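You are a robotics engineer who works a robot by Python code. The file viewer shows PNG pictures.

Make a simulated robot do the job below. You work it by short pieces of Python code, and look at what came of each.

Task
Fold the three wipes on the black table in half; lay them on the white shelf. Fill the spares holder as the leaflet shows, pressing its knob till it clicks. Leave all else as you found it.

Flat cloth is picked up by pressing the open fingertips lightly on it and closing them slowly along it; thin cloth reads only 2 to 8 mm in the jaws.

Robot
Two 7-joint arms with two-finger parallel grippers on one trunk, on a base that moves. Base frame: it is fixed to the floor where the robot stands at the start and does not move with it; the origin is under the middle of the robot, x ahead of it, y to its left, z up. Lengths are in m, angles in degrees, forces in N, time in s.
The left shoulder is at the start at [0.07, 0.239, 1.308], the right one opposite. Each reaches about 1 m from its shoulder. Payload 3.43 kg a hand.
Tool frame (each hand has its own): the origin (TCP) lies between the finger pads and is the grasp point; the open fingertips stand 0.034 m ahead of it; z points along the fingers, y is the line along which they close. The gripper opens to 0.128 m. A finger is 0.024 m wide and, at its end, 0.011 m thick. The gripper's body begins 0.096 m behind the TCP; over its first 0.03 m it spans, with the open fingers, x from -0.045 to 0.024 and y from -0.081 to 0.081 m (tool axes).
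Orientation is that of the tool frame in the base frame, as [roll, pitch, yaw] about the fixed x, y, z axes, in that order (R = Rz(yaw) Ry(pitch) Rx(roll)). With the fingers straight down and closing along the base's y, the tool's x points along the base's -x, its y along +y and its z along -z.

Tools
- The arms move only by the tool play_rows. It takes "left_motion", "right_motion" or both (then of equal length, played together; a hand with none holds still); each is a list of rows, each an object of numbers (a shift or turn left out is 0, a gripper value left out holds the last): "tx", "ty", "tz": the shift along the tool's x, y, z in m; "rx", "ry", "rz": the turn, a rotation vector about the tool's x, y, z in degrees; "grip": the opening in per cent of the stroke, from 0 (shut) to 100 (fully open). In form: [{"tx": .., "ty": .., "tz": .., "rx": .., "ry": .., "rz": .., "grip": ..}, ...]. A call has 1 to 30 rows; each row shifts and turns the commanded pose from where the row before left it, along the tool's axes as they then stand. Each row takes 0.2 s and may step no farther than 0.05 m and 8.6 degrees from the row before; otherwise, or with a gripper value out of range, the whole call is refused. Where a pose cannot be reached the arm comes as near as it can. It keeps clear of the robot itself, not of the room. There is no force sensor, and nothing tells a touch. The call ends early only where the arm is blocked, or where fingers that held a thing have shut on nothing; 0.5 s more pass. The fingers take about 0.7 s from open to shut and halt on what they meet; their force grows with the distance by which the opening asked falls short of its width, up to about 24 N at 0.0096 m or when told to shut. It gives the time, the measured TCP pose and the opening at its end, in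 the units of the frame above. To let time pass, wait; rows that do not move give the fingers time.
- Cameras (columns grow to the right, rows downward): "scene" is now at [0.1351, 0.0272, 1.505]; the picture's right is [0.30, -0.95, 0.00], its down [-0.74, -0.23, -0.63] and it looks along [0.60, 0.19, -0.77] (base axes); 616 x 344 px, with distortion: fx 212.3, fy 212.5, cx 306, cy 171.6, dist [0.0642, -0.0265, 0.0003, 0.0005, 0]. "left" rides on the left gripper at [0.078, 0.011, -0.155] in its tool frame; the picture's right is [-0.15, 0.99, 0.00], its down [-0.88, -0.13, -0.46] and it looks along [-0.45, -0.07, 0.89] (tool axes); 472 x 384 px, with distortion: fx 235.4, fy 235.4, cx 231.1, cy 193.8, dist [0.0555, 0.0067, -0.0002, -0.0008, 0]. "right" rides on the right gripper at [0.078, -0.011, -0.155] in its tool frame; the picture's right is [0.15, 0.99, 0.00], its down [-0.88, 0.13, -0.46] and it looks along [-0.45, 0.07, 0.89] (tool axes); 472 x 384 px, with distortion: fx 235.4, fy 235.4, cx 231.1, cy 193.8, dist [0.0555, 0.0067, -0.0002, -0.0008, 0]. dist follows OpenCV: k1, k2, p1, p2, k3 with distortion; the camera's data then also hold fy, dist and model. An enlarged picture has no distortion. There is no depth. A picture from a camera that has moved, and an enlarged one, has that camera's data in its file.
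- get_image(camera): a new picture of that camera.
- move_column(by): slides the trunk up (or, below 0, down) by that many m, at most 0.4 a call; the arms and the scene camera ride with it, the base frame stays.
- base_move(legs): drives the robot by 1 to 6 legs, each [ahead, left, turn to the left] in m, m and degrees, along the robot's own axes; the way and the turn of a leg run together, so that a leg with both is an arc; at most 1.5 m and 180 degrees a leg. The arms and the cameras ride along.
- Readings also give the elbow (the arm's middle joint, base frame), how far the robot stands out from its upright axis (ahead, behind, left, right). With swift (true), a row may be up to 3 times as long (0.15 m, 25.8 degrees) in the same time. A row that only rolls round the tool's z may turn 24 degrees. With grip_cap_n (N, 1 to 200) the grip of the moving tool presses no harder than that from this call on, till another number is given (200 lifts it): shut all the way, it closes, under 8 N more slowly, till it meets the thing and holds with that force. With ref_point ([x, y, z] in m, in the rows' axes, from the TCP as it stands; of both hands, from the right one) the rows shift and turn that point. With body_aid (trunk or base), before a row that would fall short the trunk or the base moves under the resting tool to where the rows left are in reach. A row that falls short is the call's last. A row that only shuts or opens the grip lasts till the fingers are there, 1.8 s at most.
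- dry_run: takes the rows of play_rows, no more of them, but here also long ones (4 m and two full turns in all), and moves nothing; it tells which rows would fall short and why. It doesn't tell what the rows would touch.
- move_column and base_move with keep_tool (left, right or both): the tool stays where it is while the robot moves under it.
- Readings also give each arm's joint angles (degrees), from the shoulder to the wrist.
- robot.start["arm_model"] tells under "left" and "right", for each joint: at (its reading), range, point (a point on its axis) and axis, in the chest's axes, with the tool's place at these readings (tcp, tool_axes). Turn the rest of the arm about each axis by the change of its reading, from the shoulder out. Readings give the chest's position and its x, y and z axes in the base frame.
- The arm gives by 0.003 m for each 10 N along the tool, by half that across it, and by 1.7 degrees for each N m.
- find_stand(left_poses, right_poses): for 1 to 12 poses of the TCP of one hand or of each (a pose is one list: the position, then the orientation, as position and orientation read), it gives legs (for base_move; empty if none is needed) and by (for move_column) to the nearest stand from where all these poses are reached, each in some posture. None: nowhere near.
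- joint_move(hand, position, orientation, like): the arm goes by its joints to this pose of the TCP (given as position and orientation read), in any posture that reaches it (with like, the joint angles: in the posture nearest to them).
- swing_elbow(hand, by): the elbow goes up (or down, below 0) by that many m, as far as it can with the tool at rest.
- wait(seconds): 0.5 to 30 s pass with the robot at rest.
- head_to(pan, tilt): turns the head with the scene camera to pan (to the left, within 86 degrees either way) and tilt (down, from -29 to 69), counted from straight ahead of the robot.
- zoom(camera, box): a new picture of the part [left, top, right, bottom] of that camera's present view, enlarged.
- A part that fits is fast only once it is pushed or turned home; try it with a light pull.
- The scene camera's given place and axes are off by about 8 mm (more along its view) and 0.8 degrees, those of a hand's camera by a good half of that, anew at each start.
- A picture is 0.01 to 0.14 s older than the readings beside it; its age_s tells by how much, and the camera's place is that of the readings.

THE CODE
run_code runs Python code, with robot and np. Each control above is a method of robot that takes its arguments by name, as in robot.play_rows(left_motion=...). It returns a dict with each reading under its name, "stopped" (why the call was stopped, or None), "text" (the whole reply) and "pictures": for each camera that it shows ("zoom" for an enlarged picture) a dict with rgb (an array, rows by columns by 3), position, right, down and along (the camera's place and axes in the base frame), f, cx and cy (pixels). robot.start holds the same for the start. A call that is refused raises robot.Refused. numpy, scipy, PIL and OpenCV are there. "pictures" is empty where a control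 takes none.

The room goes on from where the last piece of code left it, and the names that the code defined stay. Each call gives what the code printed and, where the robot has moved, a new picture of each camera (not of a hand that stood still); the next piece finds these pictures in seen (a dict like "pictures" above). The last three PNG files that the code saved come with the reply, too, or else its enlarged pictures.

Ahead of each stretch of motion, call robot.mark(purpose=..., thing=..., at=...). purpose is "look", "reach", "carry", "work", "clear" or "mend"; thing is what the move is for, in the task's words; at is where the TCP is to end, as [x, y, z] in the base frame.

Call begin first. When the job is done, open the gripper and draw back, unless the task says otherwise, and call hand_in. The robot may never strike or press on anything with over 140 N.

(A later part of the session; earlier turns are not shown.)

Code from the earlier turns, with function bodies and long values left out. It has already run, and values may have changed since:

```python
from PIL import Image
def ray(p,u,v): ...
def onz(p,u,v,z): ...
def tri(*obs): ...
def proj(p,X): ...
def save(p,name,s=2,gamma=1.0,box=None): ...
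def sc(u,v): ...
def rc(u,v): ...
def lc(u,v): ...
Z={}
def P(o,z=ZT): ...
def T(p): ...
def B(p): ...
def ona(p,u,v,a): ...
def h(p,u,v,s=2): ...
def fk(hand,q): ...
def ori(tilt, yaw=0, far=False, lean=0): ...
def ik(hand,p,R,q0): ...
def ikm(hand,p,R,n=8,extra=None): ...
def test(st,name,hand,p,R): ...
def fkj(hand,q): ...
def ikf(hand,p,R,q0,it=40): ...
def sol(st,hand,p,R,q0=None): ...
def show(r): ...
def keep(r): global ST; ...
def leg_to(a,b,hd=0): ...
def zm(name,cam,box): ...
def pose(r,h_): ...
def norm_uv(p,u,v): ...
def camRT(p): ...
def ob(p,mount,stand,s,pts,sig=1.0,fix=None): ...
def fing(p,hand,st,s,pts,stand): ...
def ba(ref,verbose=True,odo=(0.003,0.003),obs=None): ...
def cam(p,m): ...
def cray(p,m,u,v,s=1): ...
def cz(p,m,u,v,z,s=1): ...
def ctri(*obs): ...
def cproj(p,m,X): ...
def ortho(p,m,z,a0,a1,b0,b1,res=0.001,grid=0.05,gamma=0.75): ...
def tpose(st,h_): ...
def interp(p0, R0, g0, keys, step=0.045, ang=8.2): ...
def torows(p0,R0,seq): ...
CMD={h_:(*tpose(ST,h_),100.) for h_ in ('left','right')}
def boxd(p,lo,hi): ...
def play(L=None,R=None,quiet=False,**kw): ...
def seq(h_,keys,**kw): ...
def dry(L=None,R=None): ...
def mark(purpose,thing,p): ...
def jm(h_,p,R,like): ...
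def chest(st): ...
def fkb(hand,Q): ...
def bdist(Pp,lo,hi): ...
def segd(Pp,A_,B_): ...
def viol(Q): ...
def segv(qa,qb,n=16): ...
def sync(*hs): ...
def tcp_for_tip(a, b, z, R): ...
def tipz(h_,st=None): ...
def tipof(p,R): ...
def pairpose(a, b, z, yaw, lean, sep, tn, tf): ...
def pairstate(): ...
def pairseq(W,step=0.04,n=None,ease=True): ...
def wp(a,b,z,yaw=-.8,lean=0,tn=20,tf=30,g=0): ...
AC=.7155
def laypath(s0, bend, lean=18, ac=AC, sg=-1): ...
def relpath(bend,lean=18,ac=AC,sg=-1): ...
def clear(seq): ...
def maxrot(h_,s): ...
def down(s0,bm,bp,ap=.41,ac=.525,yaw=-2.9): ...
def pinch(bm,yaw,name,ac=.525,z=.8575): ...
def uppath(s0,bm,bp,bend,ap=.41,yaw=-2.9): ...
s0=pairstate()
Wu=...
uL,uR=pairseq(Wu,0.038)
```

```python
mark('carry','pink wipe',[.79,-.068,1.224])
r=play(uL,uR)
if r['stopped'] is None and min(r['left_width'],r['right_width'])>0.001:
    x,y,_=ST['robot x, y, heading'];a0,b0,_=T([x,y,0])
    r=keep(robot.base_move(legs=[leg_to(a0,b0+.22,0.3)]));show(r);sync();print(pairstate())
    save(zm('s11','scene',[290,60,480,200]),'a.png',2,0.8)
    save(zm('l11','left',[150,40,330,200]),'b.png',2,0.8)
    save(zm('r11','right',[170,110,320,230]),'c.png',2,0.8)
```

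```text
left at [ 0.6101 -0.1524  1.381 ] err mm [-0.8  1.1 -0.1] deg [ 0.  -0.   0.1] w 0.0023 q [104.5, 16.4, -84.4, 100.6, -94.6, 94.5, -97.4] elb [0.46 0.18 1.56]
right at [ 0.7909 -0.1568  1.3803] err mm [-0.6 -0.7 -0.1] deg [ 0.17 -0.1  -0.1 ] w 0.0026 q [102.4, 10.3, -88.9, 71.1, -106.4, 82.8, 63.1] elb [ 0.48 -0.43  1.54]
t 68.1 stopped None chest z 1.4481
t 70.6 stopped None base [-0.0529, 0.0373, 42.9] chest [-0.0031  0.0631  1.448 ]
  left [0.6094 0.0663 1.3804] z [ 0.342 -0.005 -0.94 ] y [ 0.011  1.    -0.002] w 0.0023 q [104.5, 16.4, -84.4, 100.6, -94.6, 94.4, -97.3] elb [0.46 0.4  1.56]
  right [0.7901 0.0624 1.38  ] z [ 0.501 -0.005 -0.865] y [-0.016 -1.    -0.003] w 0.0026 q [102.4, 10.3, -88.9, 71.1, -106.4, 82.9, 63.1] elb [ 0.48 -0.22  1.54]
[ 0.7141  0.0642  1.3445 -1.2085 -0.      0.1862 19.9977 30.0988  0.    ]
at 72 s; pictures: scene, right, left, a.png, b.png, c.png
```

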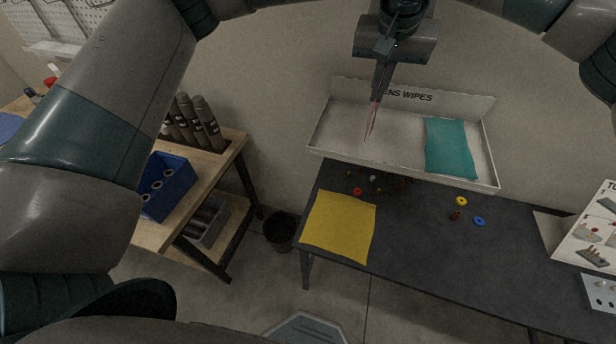

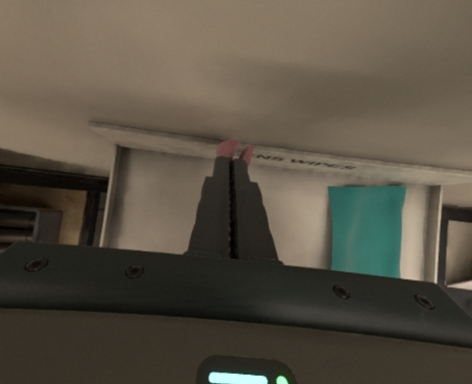

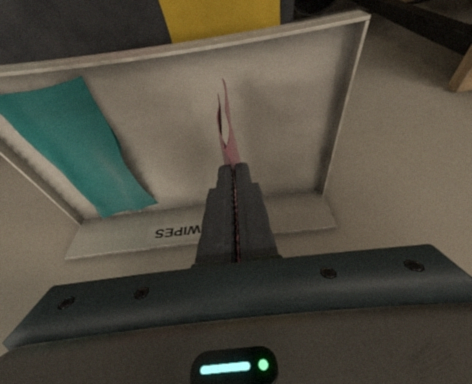

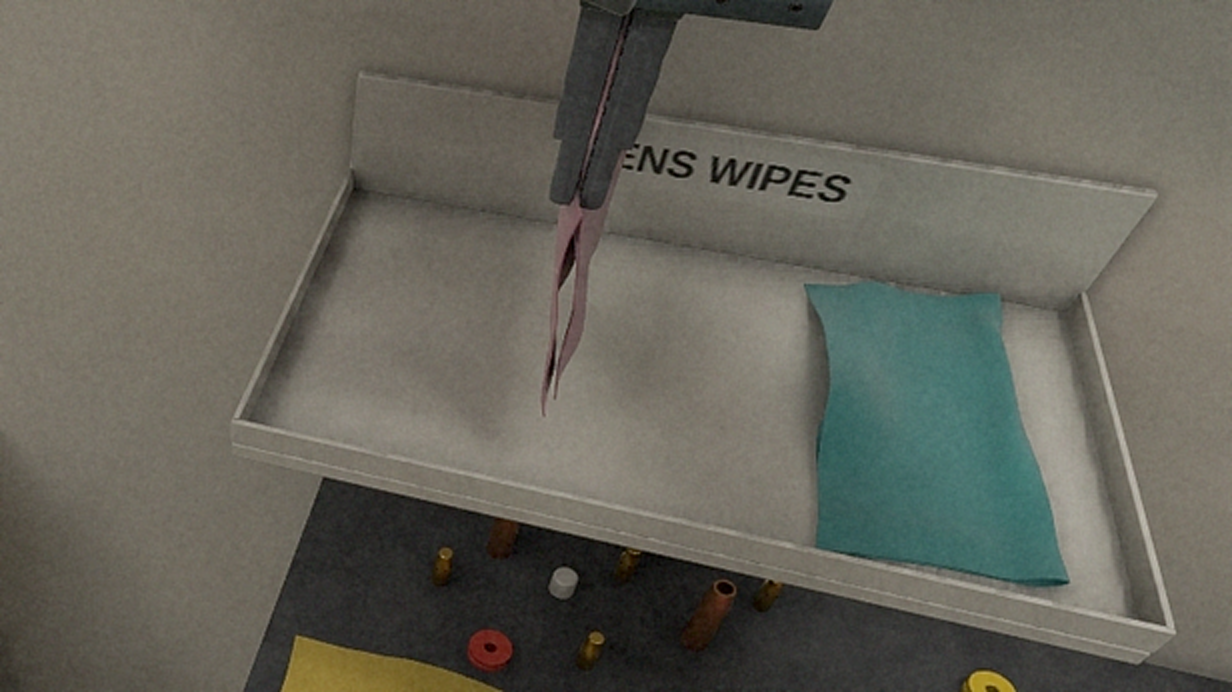

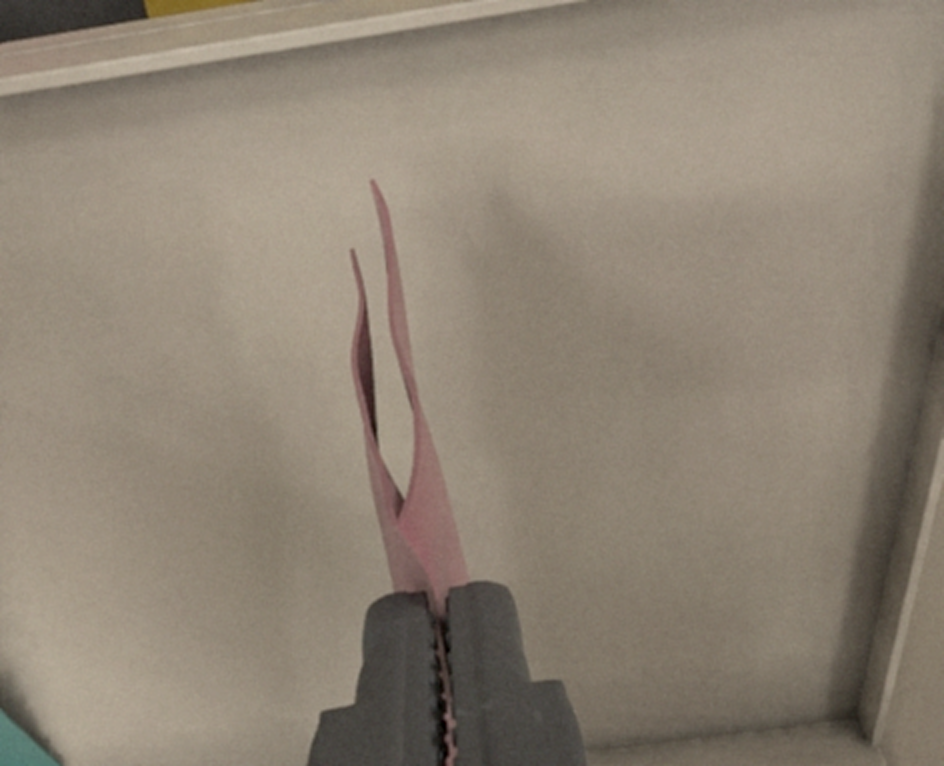

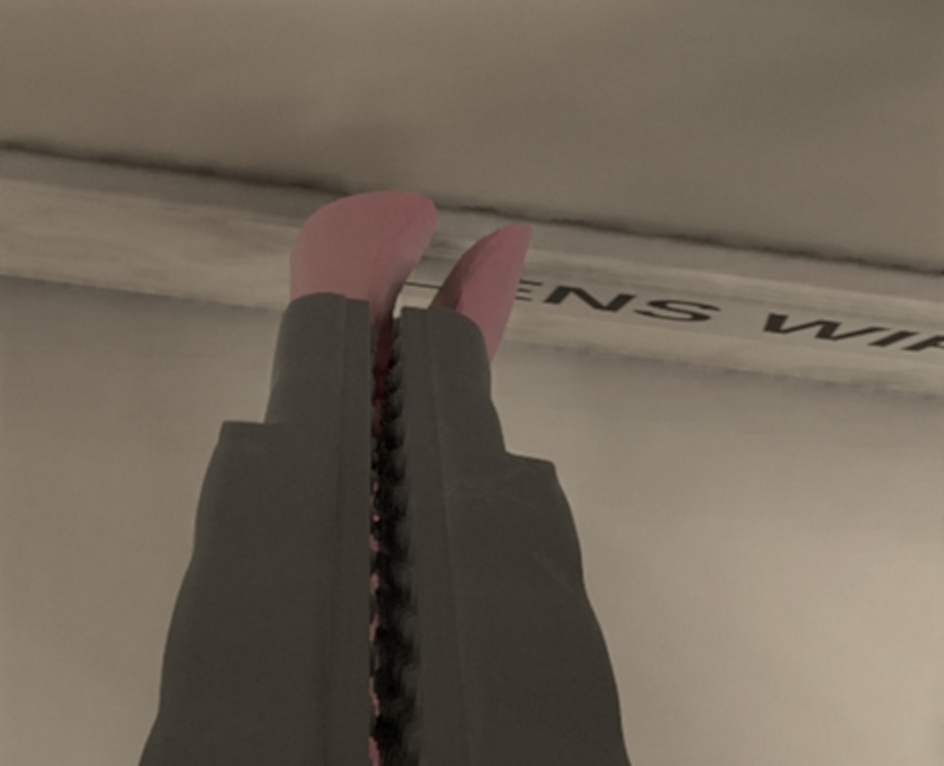

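```python
print(ctri((Z['s11'],'scene',543,417,2),(Z['l11'],'left',372,180,2)),ctri((Z['s11'],'scene',556,399,2),(Z['l11'],'left',352,249,2)))
print('teal',[cz(Z['s11'],'scene',u,v,1.183,2) for u,v in ((805,284),(870,281),(1001,294),(1069,582),(816,547))])
print('far',cz(Z['r11'],'right',405,192,1.35,2),cz(Z['r11'],'right',528,223,1.31,2))
s0=pairstate()
def laypath(s0,bend,hang=.103,lean=18,ac=AC,sg=-1):
    l=-sg*lean;e=hang-.103
    return [s0,wp(ac,bend-sg*(.120+e),1.296+e),wp(ac,bend-sg*(.103+e),1.276+e,lean=l*.2),wp(ac,bend-sg*(.073+e*.7),1.257+e*.7,lean=l*.5),wp(ac,bend,1.190,lean=l)]
lL,lR=pairseq(laypath(s0,-.066,.112,ac=.711),0.018);print(len(lL));dry(lL,lR)
```

```text
(array([0.5854, 0.0575, 1.2282]), array([0.0049, 0.0049])) (array([0.5994, 0.0514, 1.2301]), array([0.0037, 0.0037]))
teal [array([ 0.8161, -0.1051,  1.183 ]), array([ 0.832 , -0.1474,  1.183 ]), array([ 0.842 , -0.2305,  1.183 ]), array([ 0.5892, -0.2346,  1.183 ]), array([ 0.5755, -0.1069,  1.183 ])]
far [0.8332 0.0614 1.35  ] [0.8417 0.0387 1.31  ]
13
dry: every row is in reach
at 73 s; pictures: scene
```

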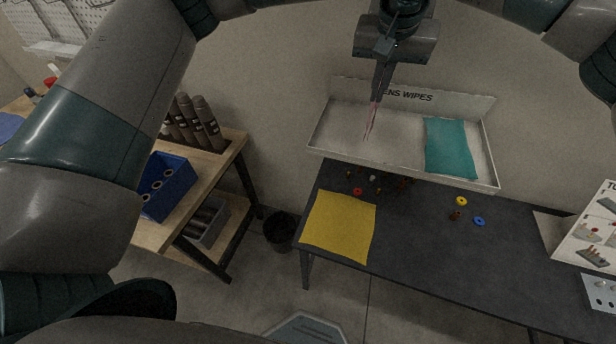

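```python
lL,lR=pairseq(laypath(s0,-.060,.112,ac=.708),0.018)
mark('carry','pink wipe',lR[-1][0])
r=play(lL,lR);print(tipz('left'),tipz('right'))
save(zm('s12','scene',[340,85,480,185]),'a.png',2,0.8)
```

```text
left at [ 0.6032 -0.0699  1.2248] err mm [-0.  -0.2  0.5] deg [-0.14  0.2  -0.14] w 0.0023 q [96.0, -10.6, -99.1, 79.1, -103.3, 97.4, -95.8] elb [0.47 0.2  1.49]
right at [ 0.7835 -0.0723  1.2237] err mm [-0.4 -0.3 -0. ] deg [ 0.03 -0.01  0.03] w 0.0026 q [84.8, 34.4, -85.8, 88.3, -111.7, 60.6, 64.3] elb [ 0.43 -0.39  1.42]
t 75.8 stopped None chest z 1.4481
[np.float64(1.1901), np.float64(1.1908)] [np.float64(1.1904), np.float64(1.1896)]
at 76 s; pictures: scene, right, left, a.png
```

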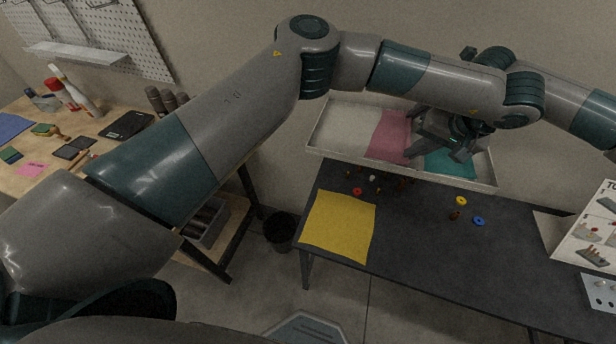

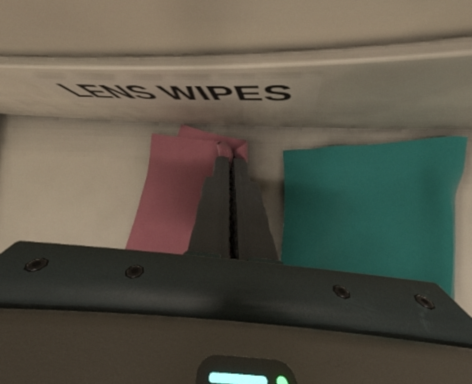

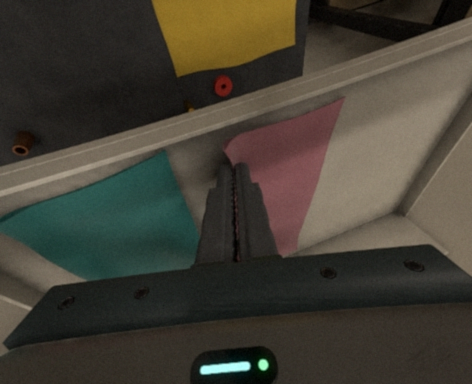

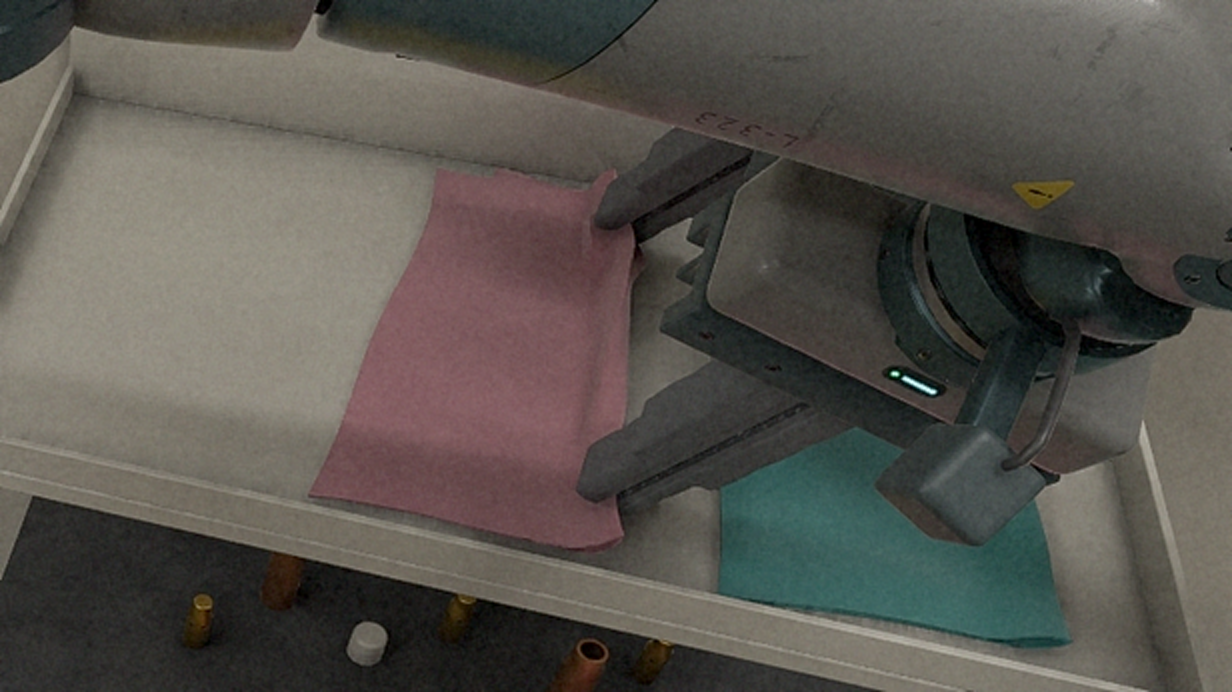

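```python
save(zm('r12','right',[130,105,270,205]),'a.png',3,0.7)
save(zm('l12','left',[200,80,370,200]),'b.png',3,0.7)
print([cz(seen['right'],'right',u,v,1.182) for u,v in ((151,135),(180,127),(247,142))],cz(seen['left'],'left',344,97,1.183))
```

```text
[array([0.832 , 0.0224, 1.182 ]), array([ 0.8409, -0.0074,  1.182 ]), array([ 0.829 , -0.0738,  1.182 ])] [0.5833 0.0502 1.183 ]
at 76 s; pictures: a.png, b.png
```

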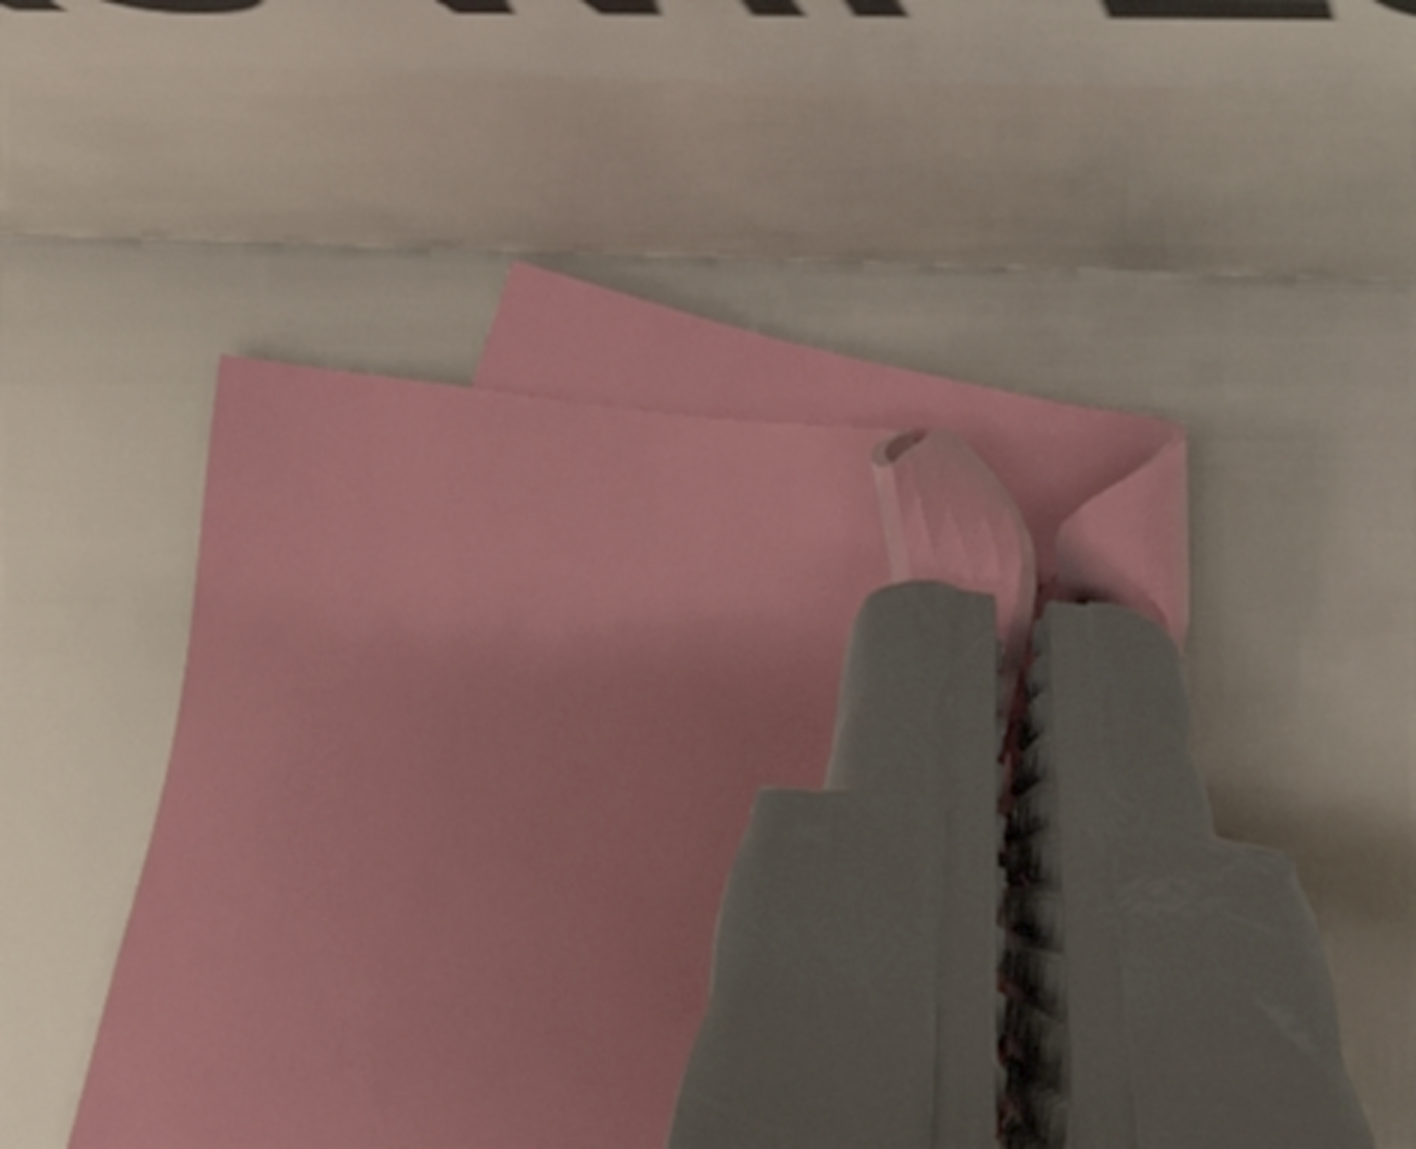

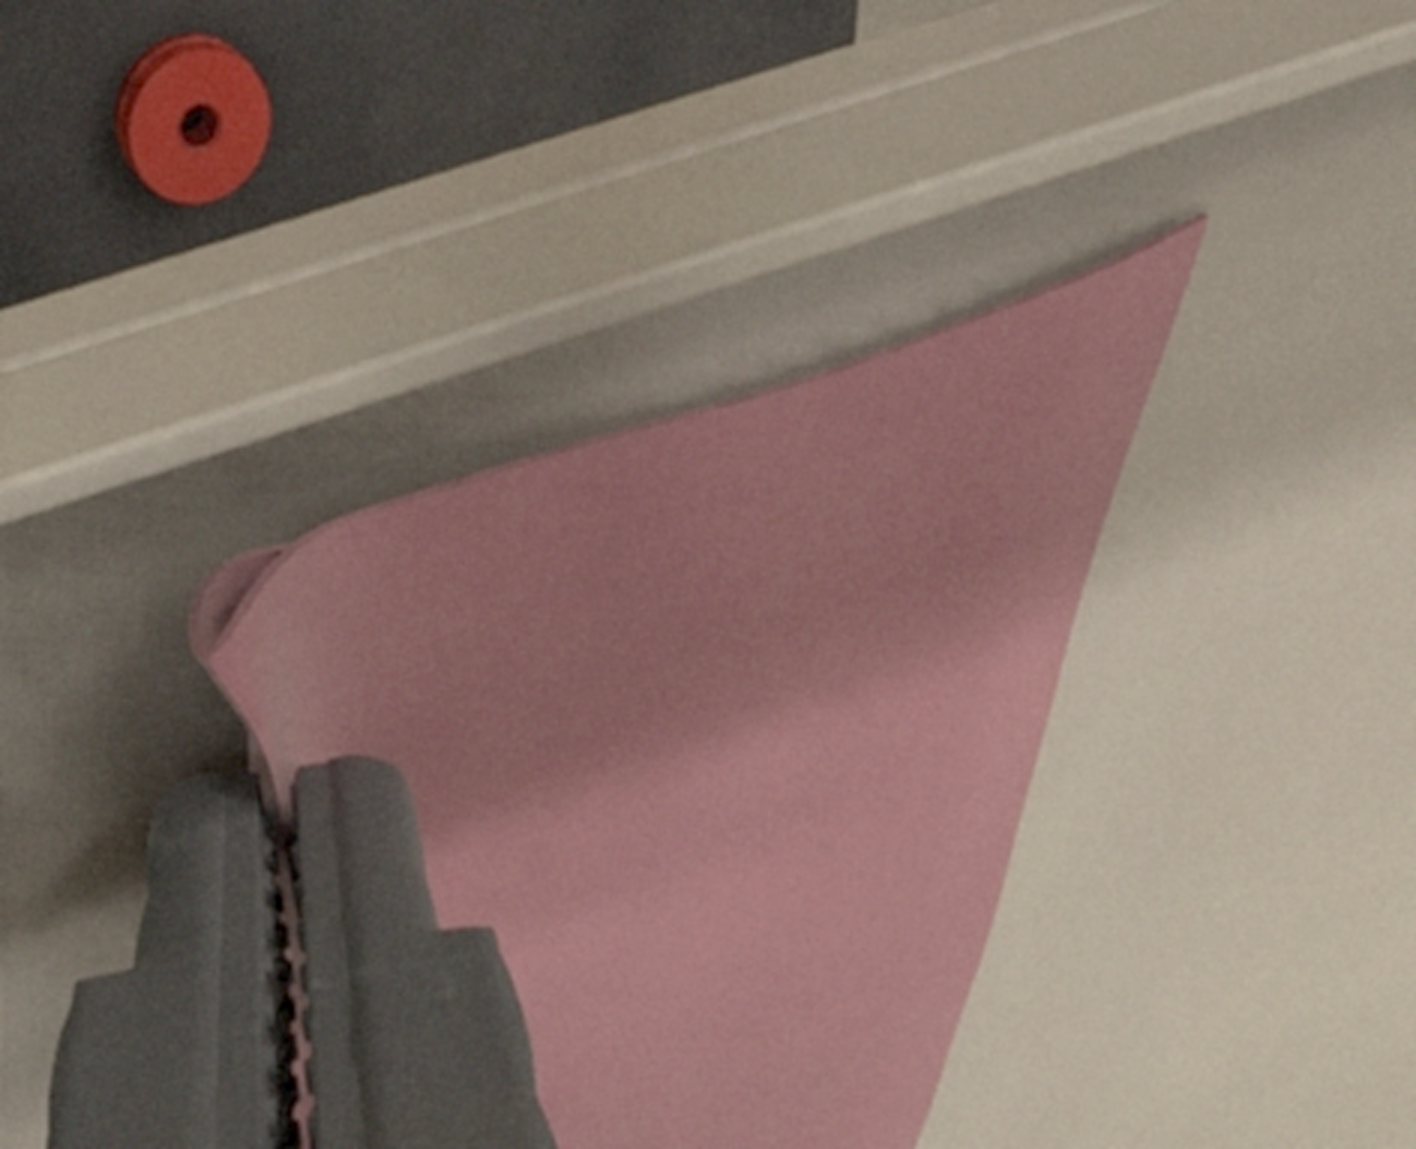

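```python
mark('mend','pink wipe',CMD['right'][0]+[-.002,-.024,.003])
r=play(seq('left',[(CMD['left'][0]+[-.002,-.010,.002],None,0,3)]),seq('right',[(CMD['right'][0]+[-.003,-.024,.003],None,0,3)]))
save(zm('r13','right',[110,105,290,225]),'a.png',2,0.7)
save(zm('s13','scene',[340,85,480,185]),'b.png',2,0.8)
```

```text
left at [ 0.601  -0.0804  1.2261] err mm [-0.2 -0.7 -0.2] deg [-0.14  0.2  -0.14] w 0.0023 q [96.0, -12.0, -99.0, 77.7, -103.1, 97.5, -95.9] elb [0.47 0.19 1.49]
right at [ 0.7807 -0.0967  1.226 ] err mm [-0.2 -0.7 -0.7] deg [ 0.03 -0.01 -0.07] w 0.0026 q [85.4, 37.1, -86.4, 89.3, -110.2, 59.7, 62.6] elb [ 0.42 -0.4   1.42]
t 77.4 stopped None chest z 1.4485
at 77 s; pictures: scene, right, left, a.png, b.png
```

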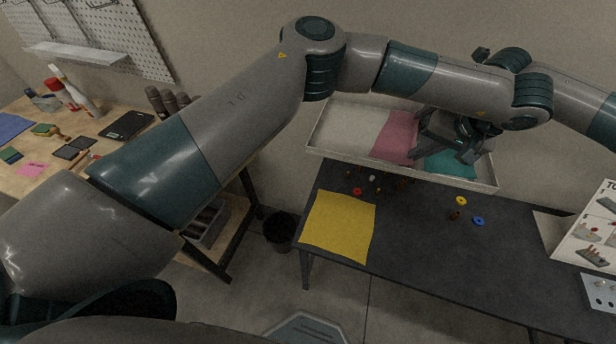

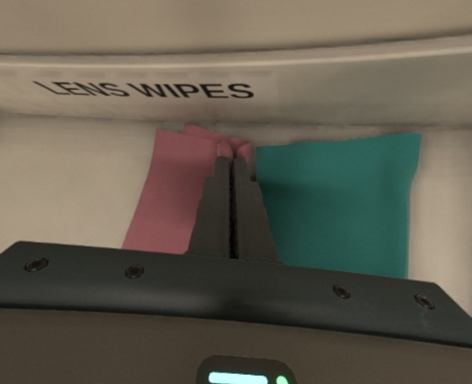

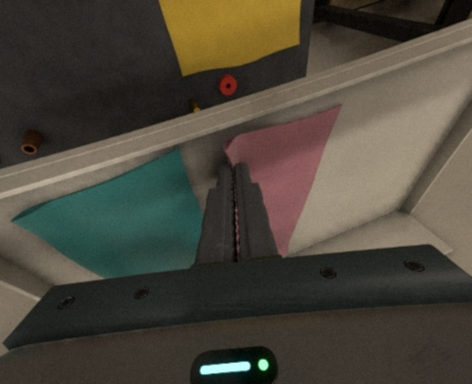

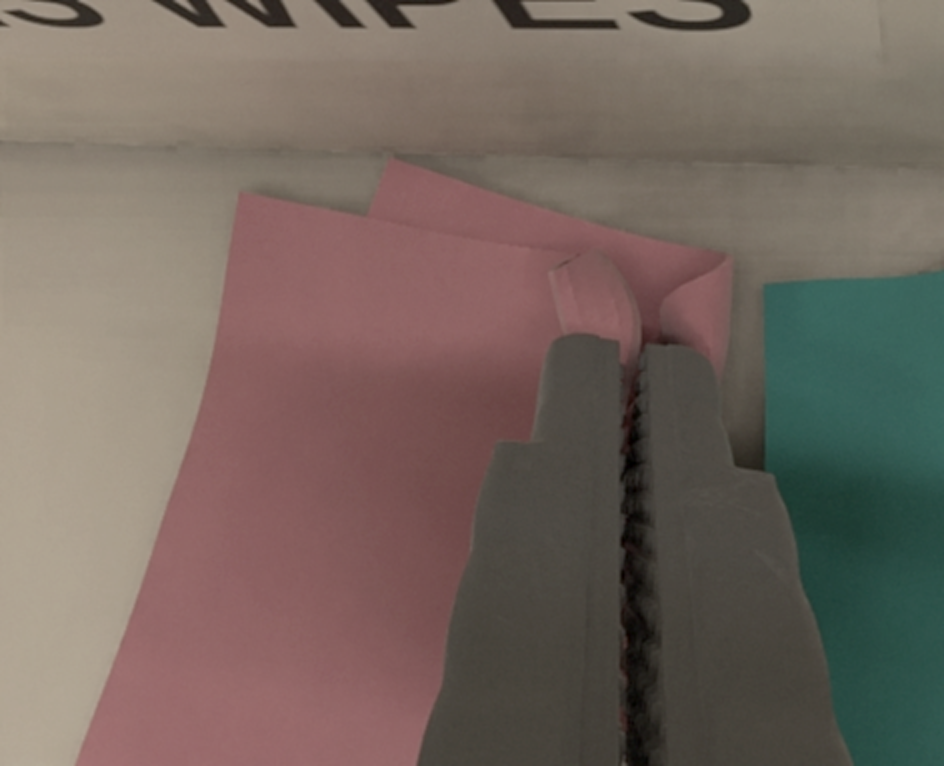

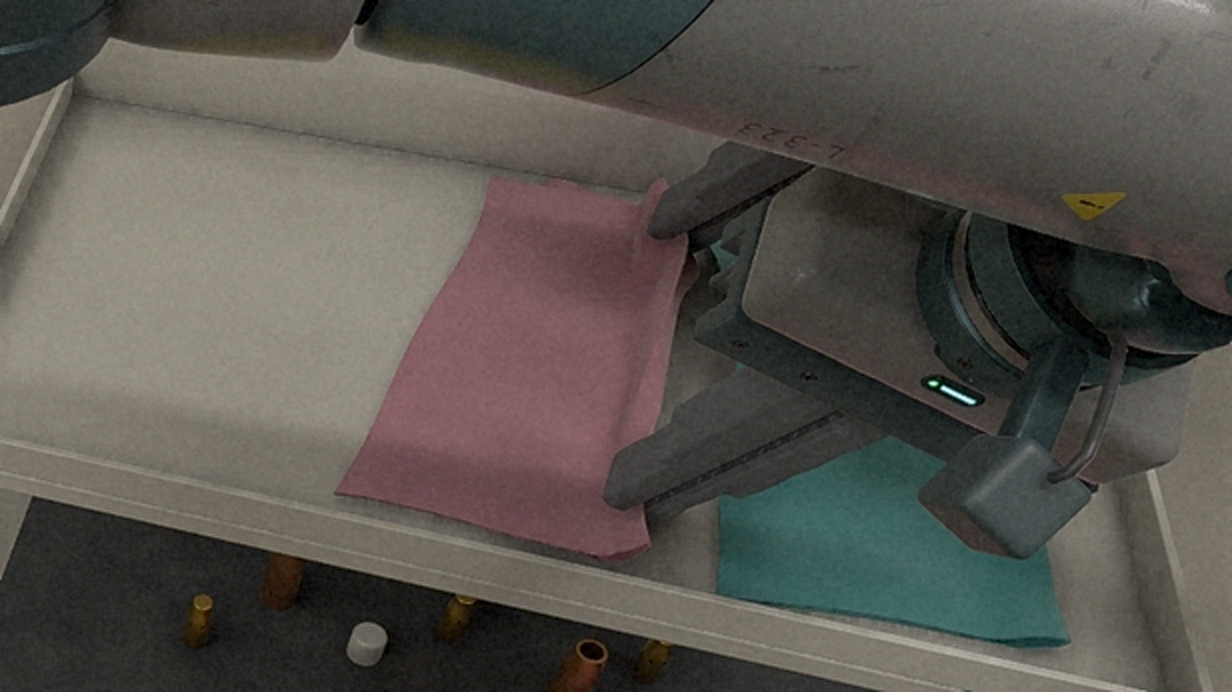

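```python
s0=pairstate();s0[4]=18;print(s0)
yw=1.5;ac=.706;bend=-.044
W=[s0,wp(ac,-.03,1.245,-3,10),wp(ac,.03,1.305,0,2),wp(ac,.092,1.318,yw,0)]
uL,uR=pairseq(W,0.03)
W=[W[-1],wp(ac,.086,1.298,yw),wp(ac,.066,1.280,yw,3),wp(ac,.028,1.258,yw,9),wp(ac,bend,1.191,yw,18)]
lL,lR=pairseq(W,0.018)
dry(uL+lL,uR+lR)
mark('mend','pink wipe',lR[-1][0])
r=play(uL+lL,uR+lR)
save(zm('r14','right',[110,105,290,225]),'a.png',2,0.7)
save(zm('s14','scene',[340,85,480,185]),'b.png',2,0.8)
```

```text
[ 0.7055 -0.0786  1.1922 -5.3071 18.      0.1858 20.2454 30.2443  0.    ]
dry: every row is in reach
left at [ 0.6004 -0.0576  1.2256] err mm [-1.3  0.3  0.3] deg [ 0.2  -0.14  0.09] w 0.0023 q [96.1, -9.6, -99.3, 80.6, -102.8, 98.5, -93.0] elb [0.47 0.21 1.49]
right at [ 0.7817 -0.0536  1.225 ] err mm [-0.6 -0.6  0.3] deg [-0.14  0.02  0.04] w 0.0026 q [84.8, 32.8, -85.6, 87.8, -111.1, 60.6, 62.8] elb [ 0.44 -0.38  1.42]
t 82.1 stopped None chest z 1.4483
at 82 s; pictures: scene, right, left, a.png, b.png
```

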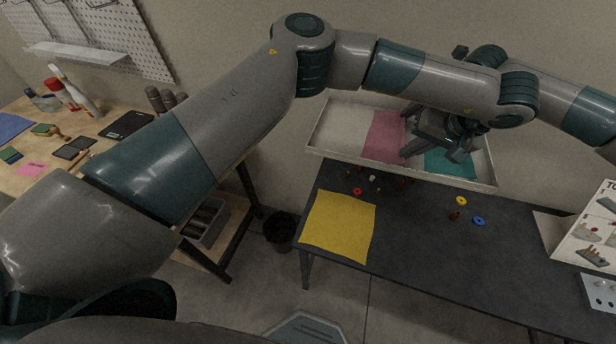

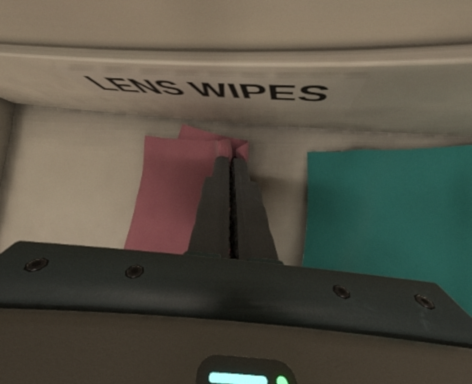

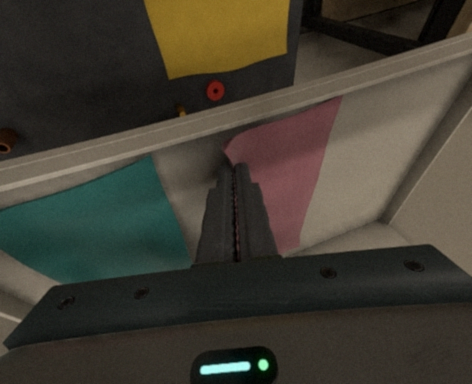

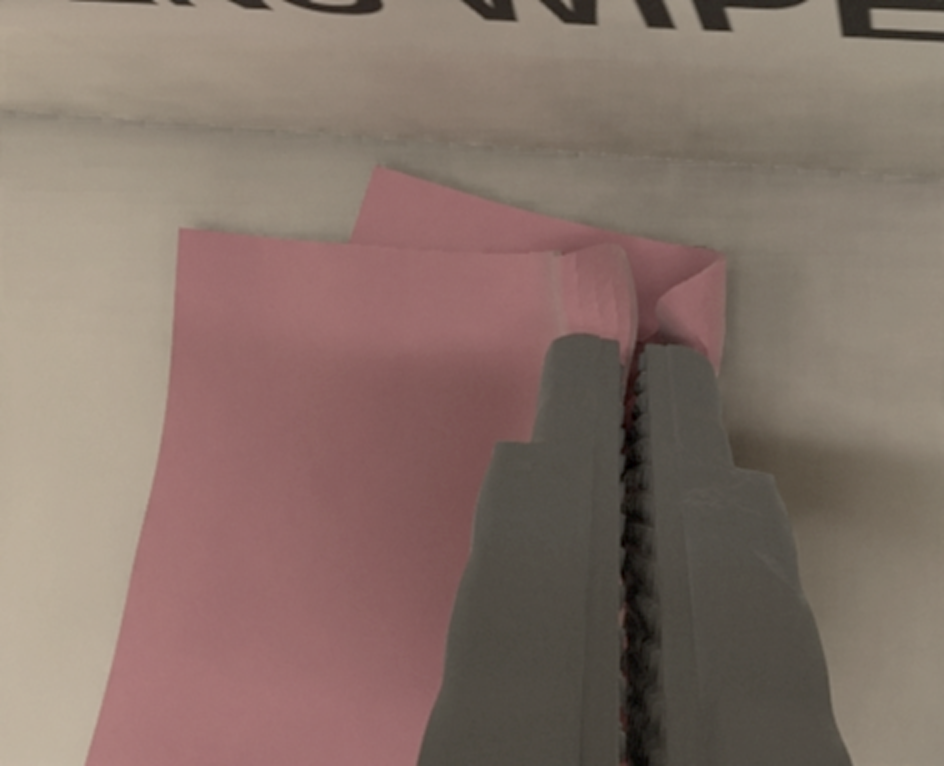

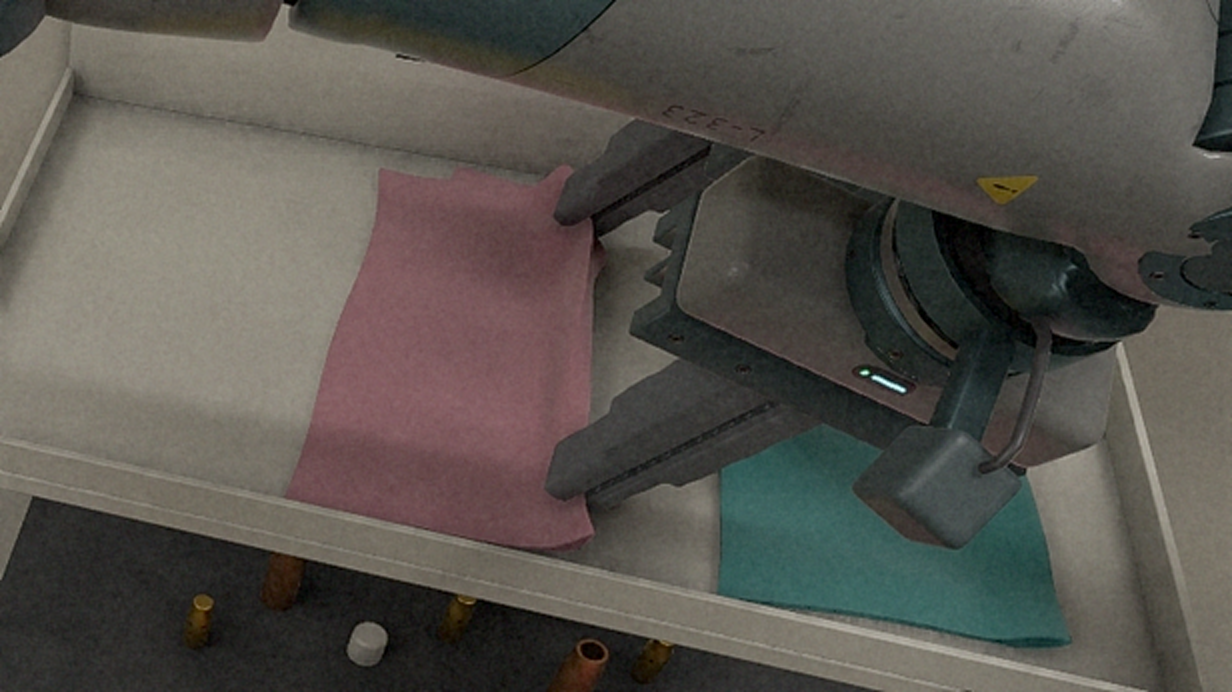

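```python
def relpath(bend,lean=18,ac=AC,sg=-1,yaw=-.8,sw=.03):
    l=-sg*lean;L=[];R=[]
    for v in [wp(ac,bend,1.191,yaw,l,g=14),wp(ac,bend+sg*.005,1.191,yaw,l,g=18),wp(ac,bend+sg*sw*.6,1.192,yaw,l,g=18),wp(ac,bend+sg*sw,1.197,yaw,l,g=18),wp(ac,bend+sg*(sw+.012),1.218,yaw,l,g=18),wp(ac-.008,bend+sg*(sw+.014),1.243,yaw,l*.8,g=25),wp(ac-.035,bend+sg*(sw+.014),1.260,yaw,l*.6,g=35)]:
        l_,r_=pairpose(*v[:8]);L.append((*l_,v[8]));R.append((*r_,v[8]))
    return L,R
rL,rR=relpath(bend,ac=ac,yaw=yw,sw=.034);dry(rL,rR)
mark('clear','pink wipe',rR[-1][0])
r=play(rL,rR)
save(zm('r15','right',[90,90,270,230]),'a.png',2,0.7)
save(zm('s15','scene',[340,85,480,185]),'b.png',2,0.8)
```

```text
dry: every row is in reach
left at [ 0.5657 -0.1001  1.2953] err mm [-0.9  1.4 -0.1] deg [0.12 0.03 0.04] w 0.045 q [100.7, -10.8, -91.8, 83.4, -98.6, 99.4, -88.3] elb [0.47 0.2  1.52]
right at [ 0.7461 -0.0946  1.2953] err mm [-1.1  2.   0.5] deg [0.16 0.   0.06] w 0.0447 q [92.8, 37.5, -86.4, 96.2, -108.3, 70.8, 63.5] elb [ 0.42 -0.41  1.47]
t 85.2 stopped None chest z 1.4487
at 85 s; pictures: scene, right, left, a.png, b.png
```

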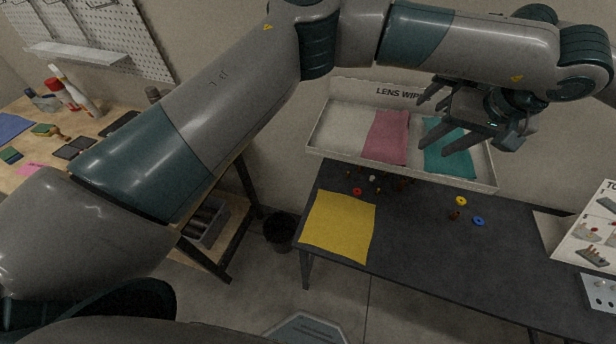

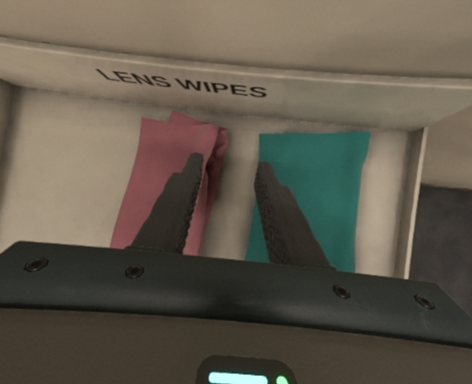

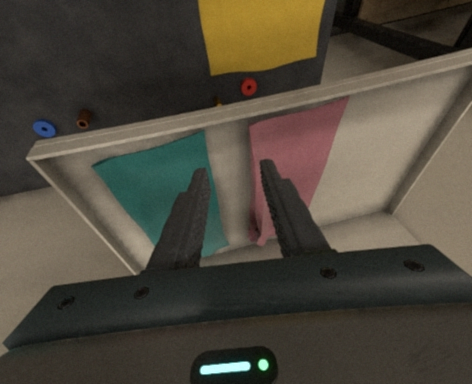

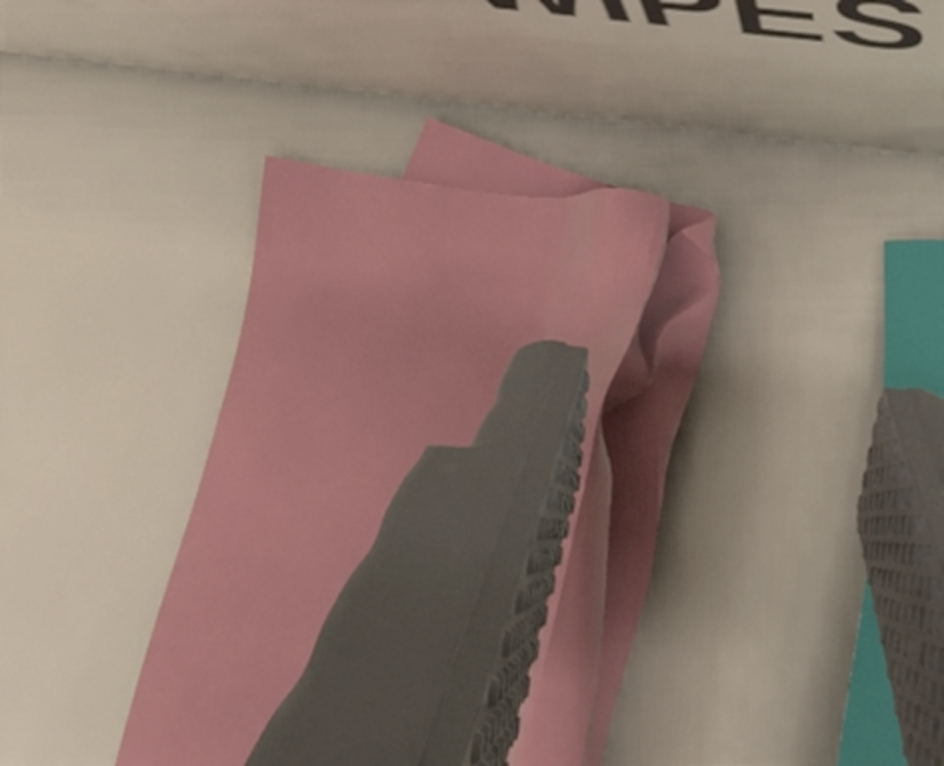

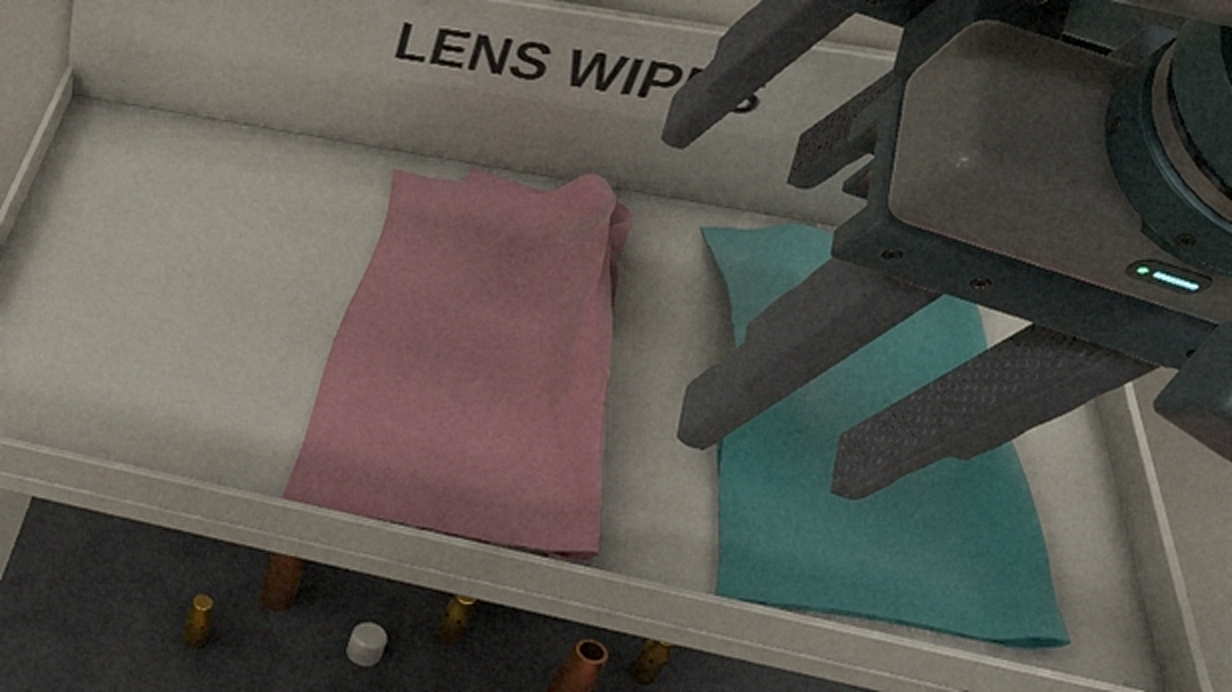

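```python
save(zm('r16','right',[180,108,245,190]),'a.png',2,0.7)
save(zm('l16','left',[230,190,295,255]),'b.png',2,0.7)
save(zm('s16','scene',[358,105,438,170]),'c.png',2,0.7)
print('top',ctri((Z['r15'],'right',266,156,2),(Z['s15'],'scene',393,170,2)),'bottom',ctri((Z['r15'],'right',430,120,2),(Z['s15'],'scene',470,172,2)))
print('hump',ctri((Z['r15'],'right',640,190,2),(Z['s15'],'scene',595,175,2)),'low crest',cz(Z['r15'],'right',714,212,1.185,2))
print('near',cz(seen['left'],'left',348,98,1.184),cz(seen['left'],'left',249,126,1.184))
```

```text
top (array([0.8284, 0.0446, 1.1781]), array([0.0004, 0.0004])) bottom (array([0.8421, 0.0062, 1.1753]), array([0.0005, 0.0005]))
hump (array([ 0.8245, -0.0509,  1.1956]), array([0.0012, 0.0012])) low crest [ 0.8242 -0.067   1.185 ]
near [0.5763 0.0602 1.184 ] [ 0.5815 -0.0566  1.184 ]
at 85 s; pictures: a.png, b.png, c.png
```

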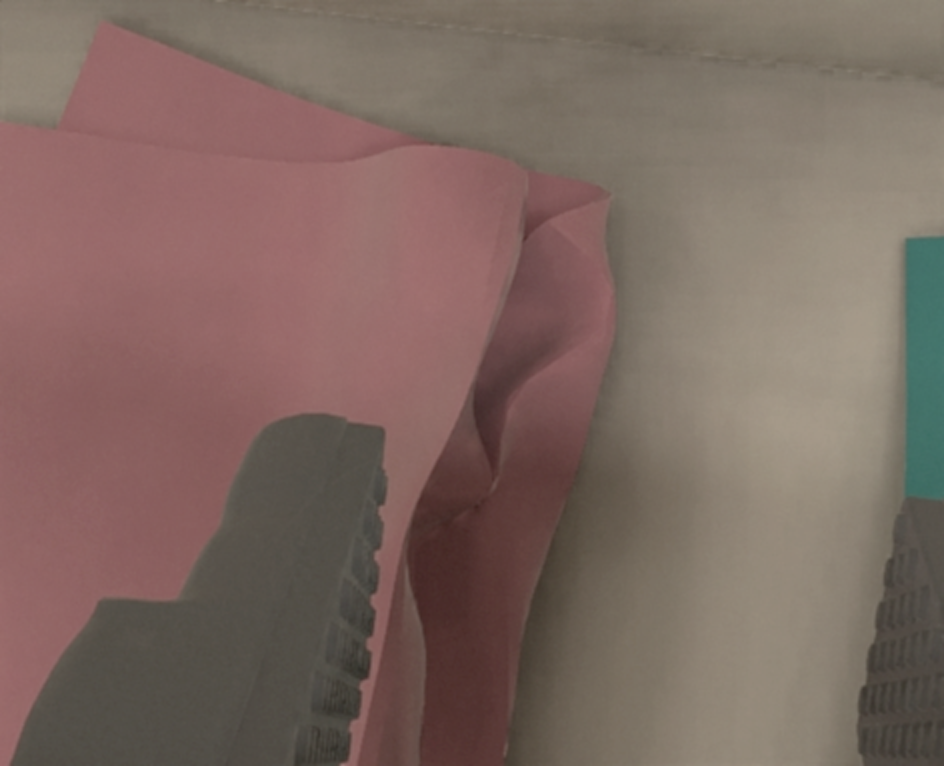

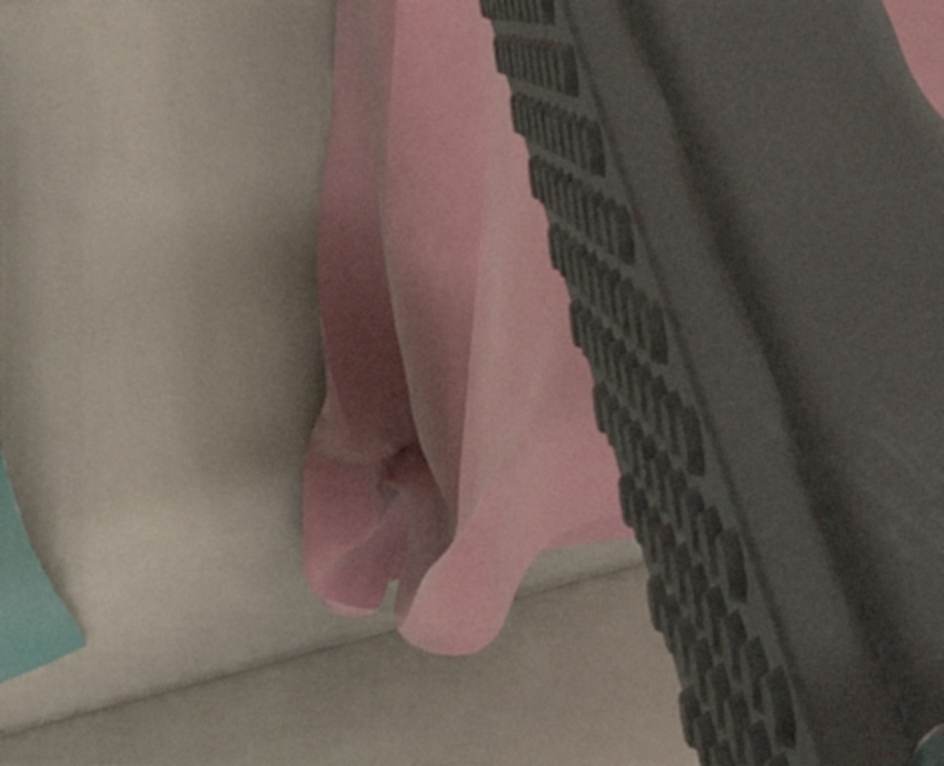

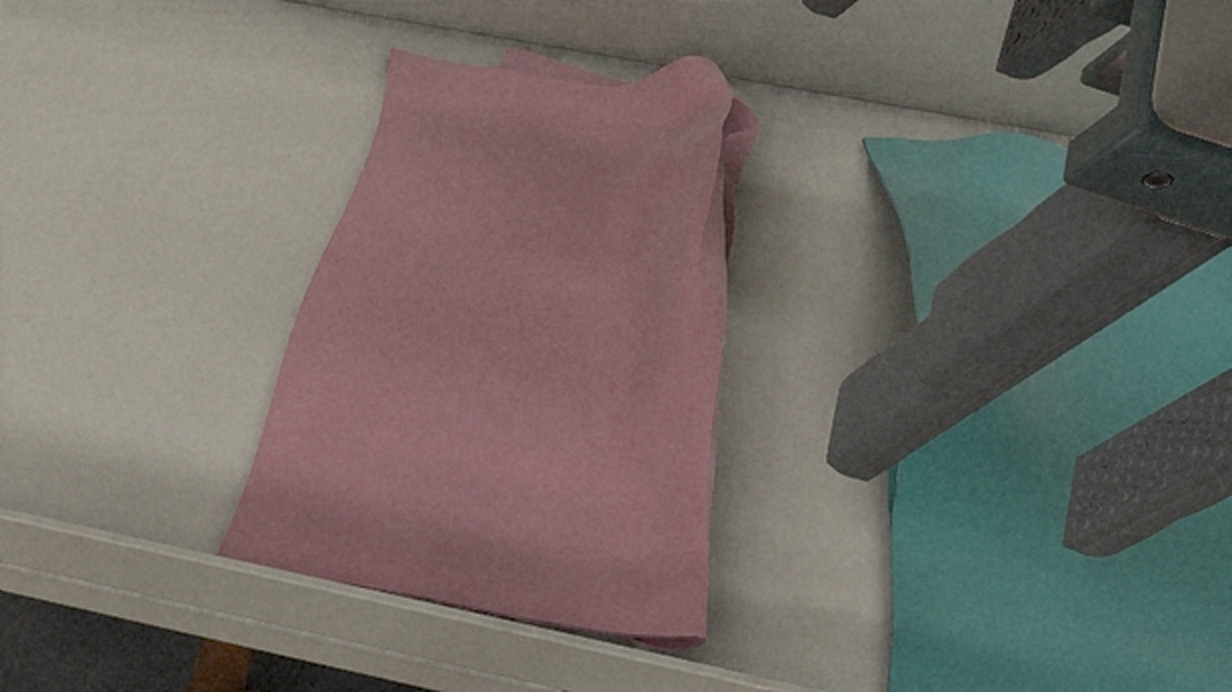

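```python
im,aa,bb=ortho(Z['s16'],'scene',1.181,.56,.86,-.13,.10,0.0004,grid=0.02);Image.fromarray(im).save('a.png')
print([cz(Z['s16'],'scene',u,v,1.181,2) for u,v in ((391,50),(378,130),(300,300),(262,440),(235,520))])
print([cz(Z['r15'],'right',u,v,1.180,2) for u,v in ((266,156),(250,280),(205,470),(120,755))])
print(cz(seen['left'],'left',348,98,1.181),cz(seen['left'],'left',336,135,1.181))
```

```text
[array([0.8234, 0.0439, 1.181 ]), array([0.7788, 0.0434, 1.181 ]), array([0.6894, 0.0568, 1.181 ]), array([0.6266, 0.0594, 1.181 ]), array([0.5932, 0.0621, 1.181 ])]
[array([0.828, 0.044, 1.18 ]), array([0.7977, 0.0429, 1.18  ]), array([0.7511, 0.0465, 1.18  ]), array([0.6814, 0.056 , 1.18  ])]
[0.5781 0.0625 1.181 ] [0.6263 0.0599 1.181 ]
at 85 s; pictures: a.png
```

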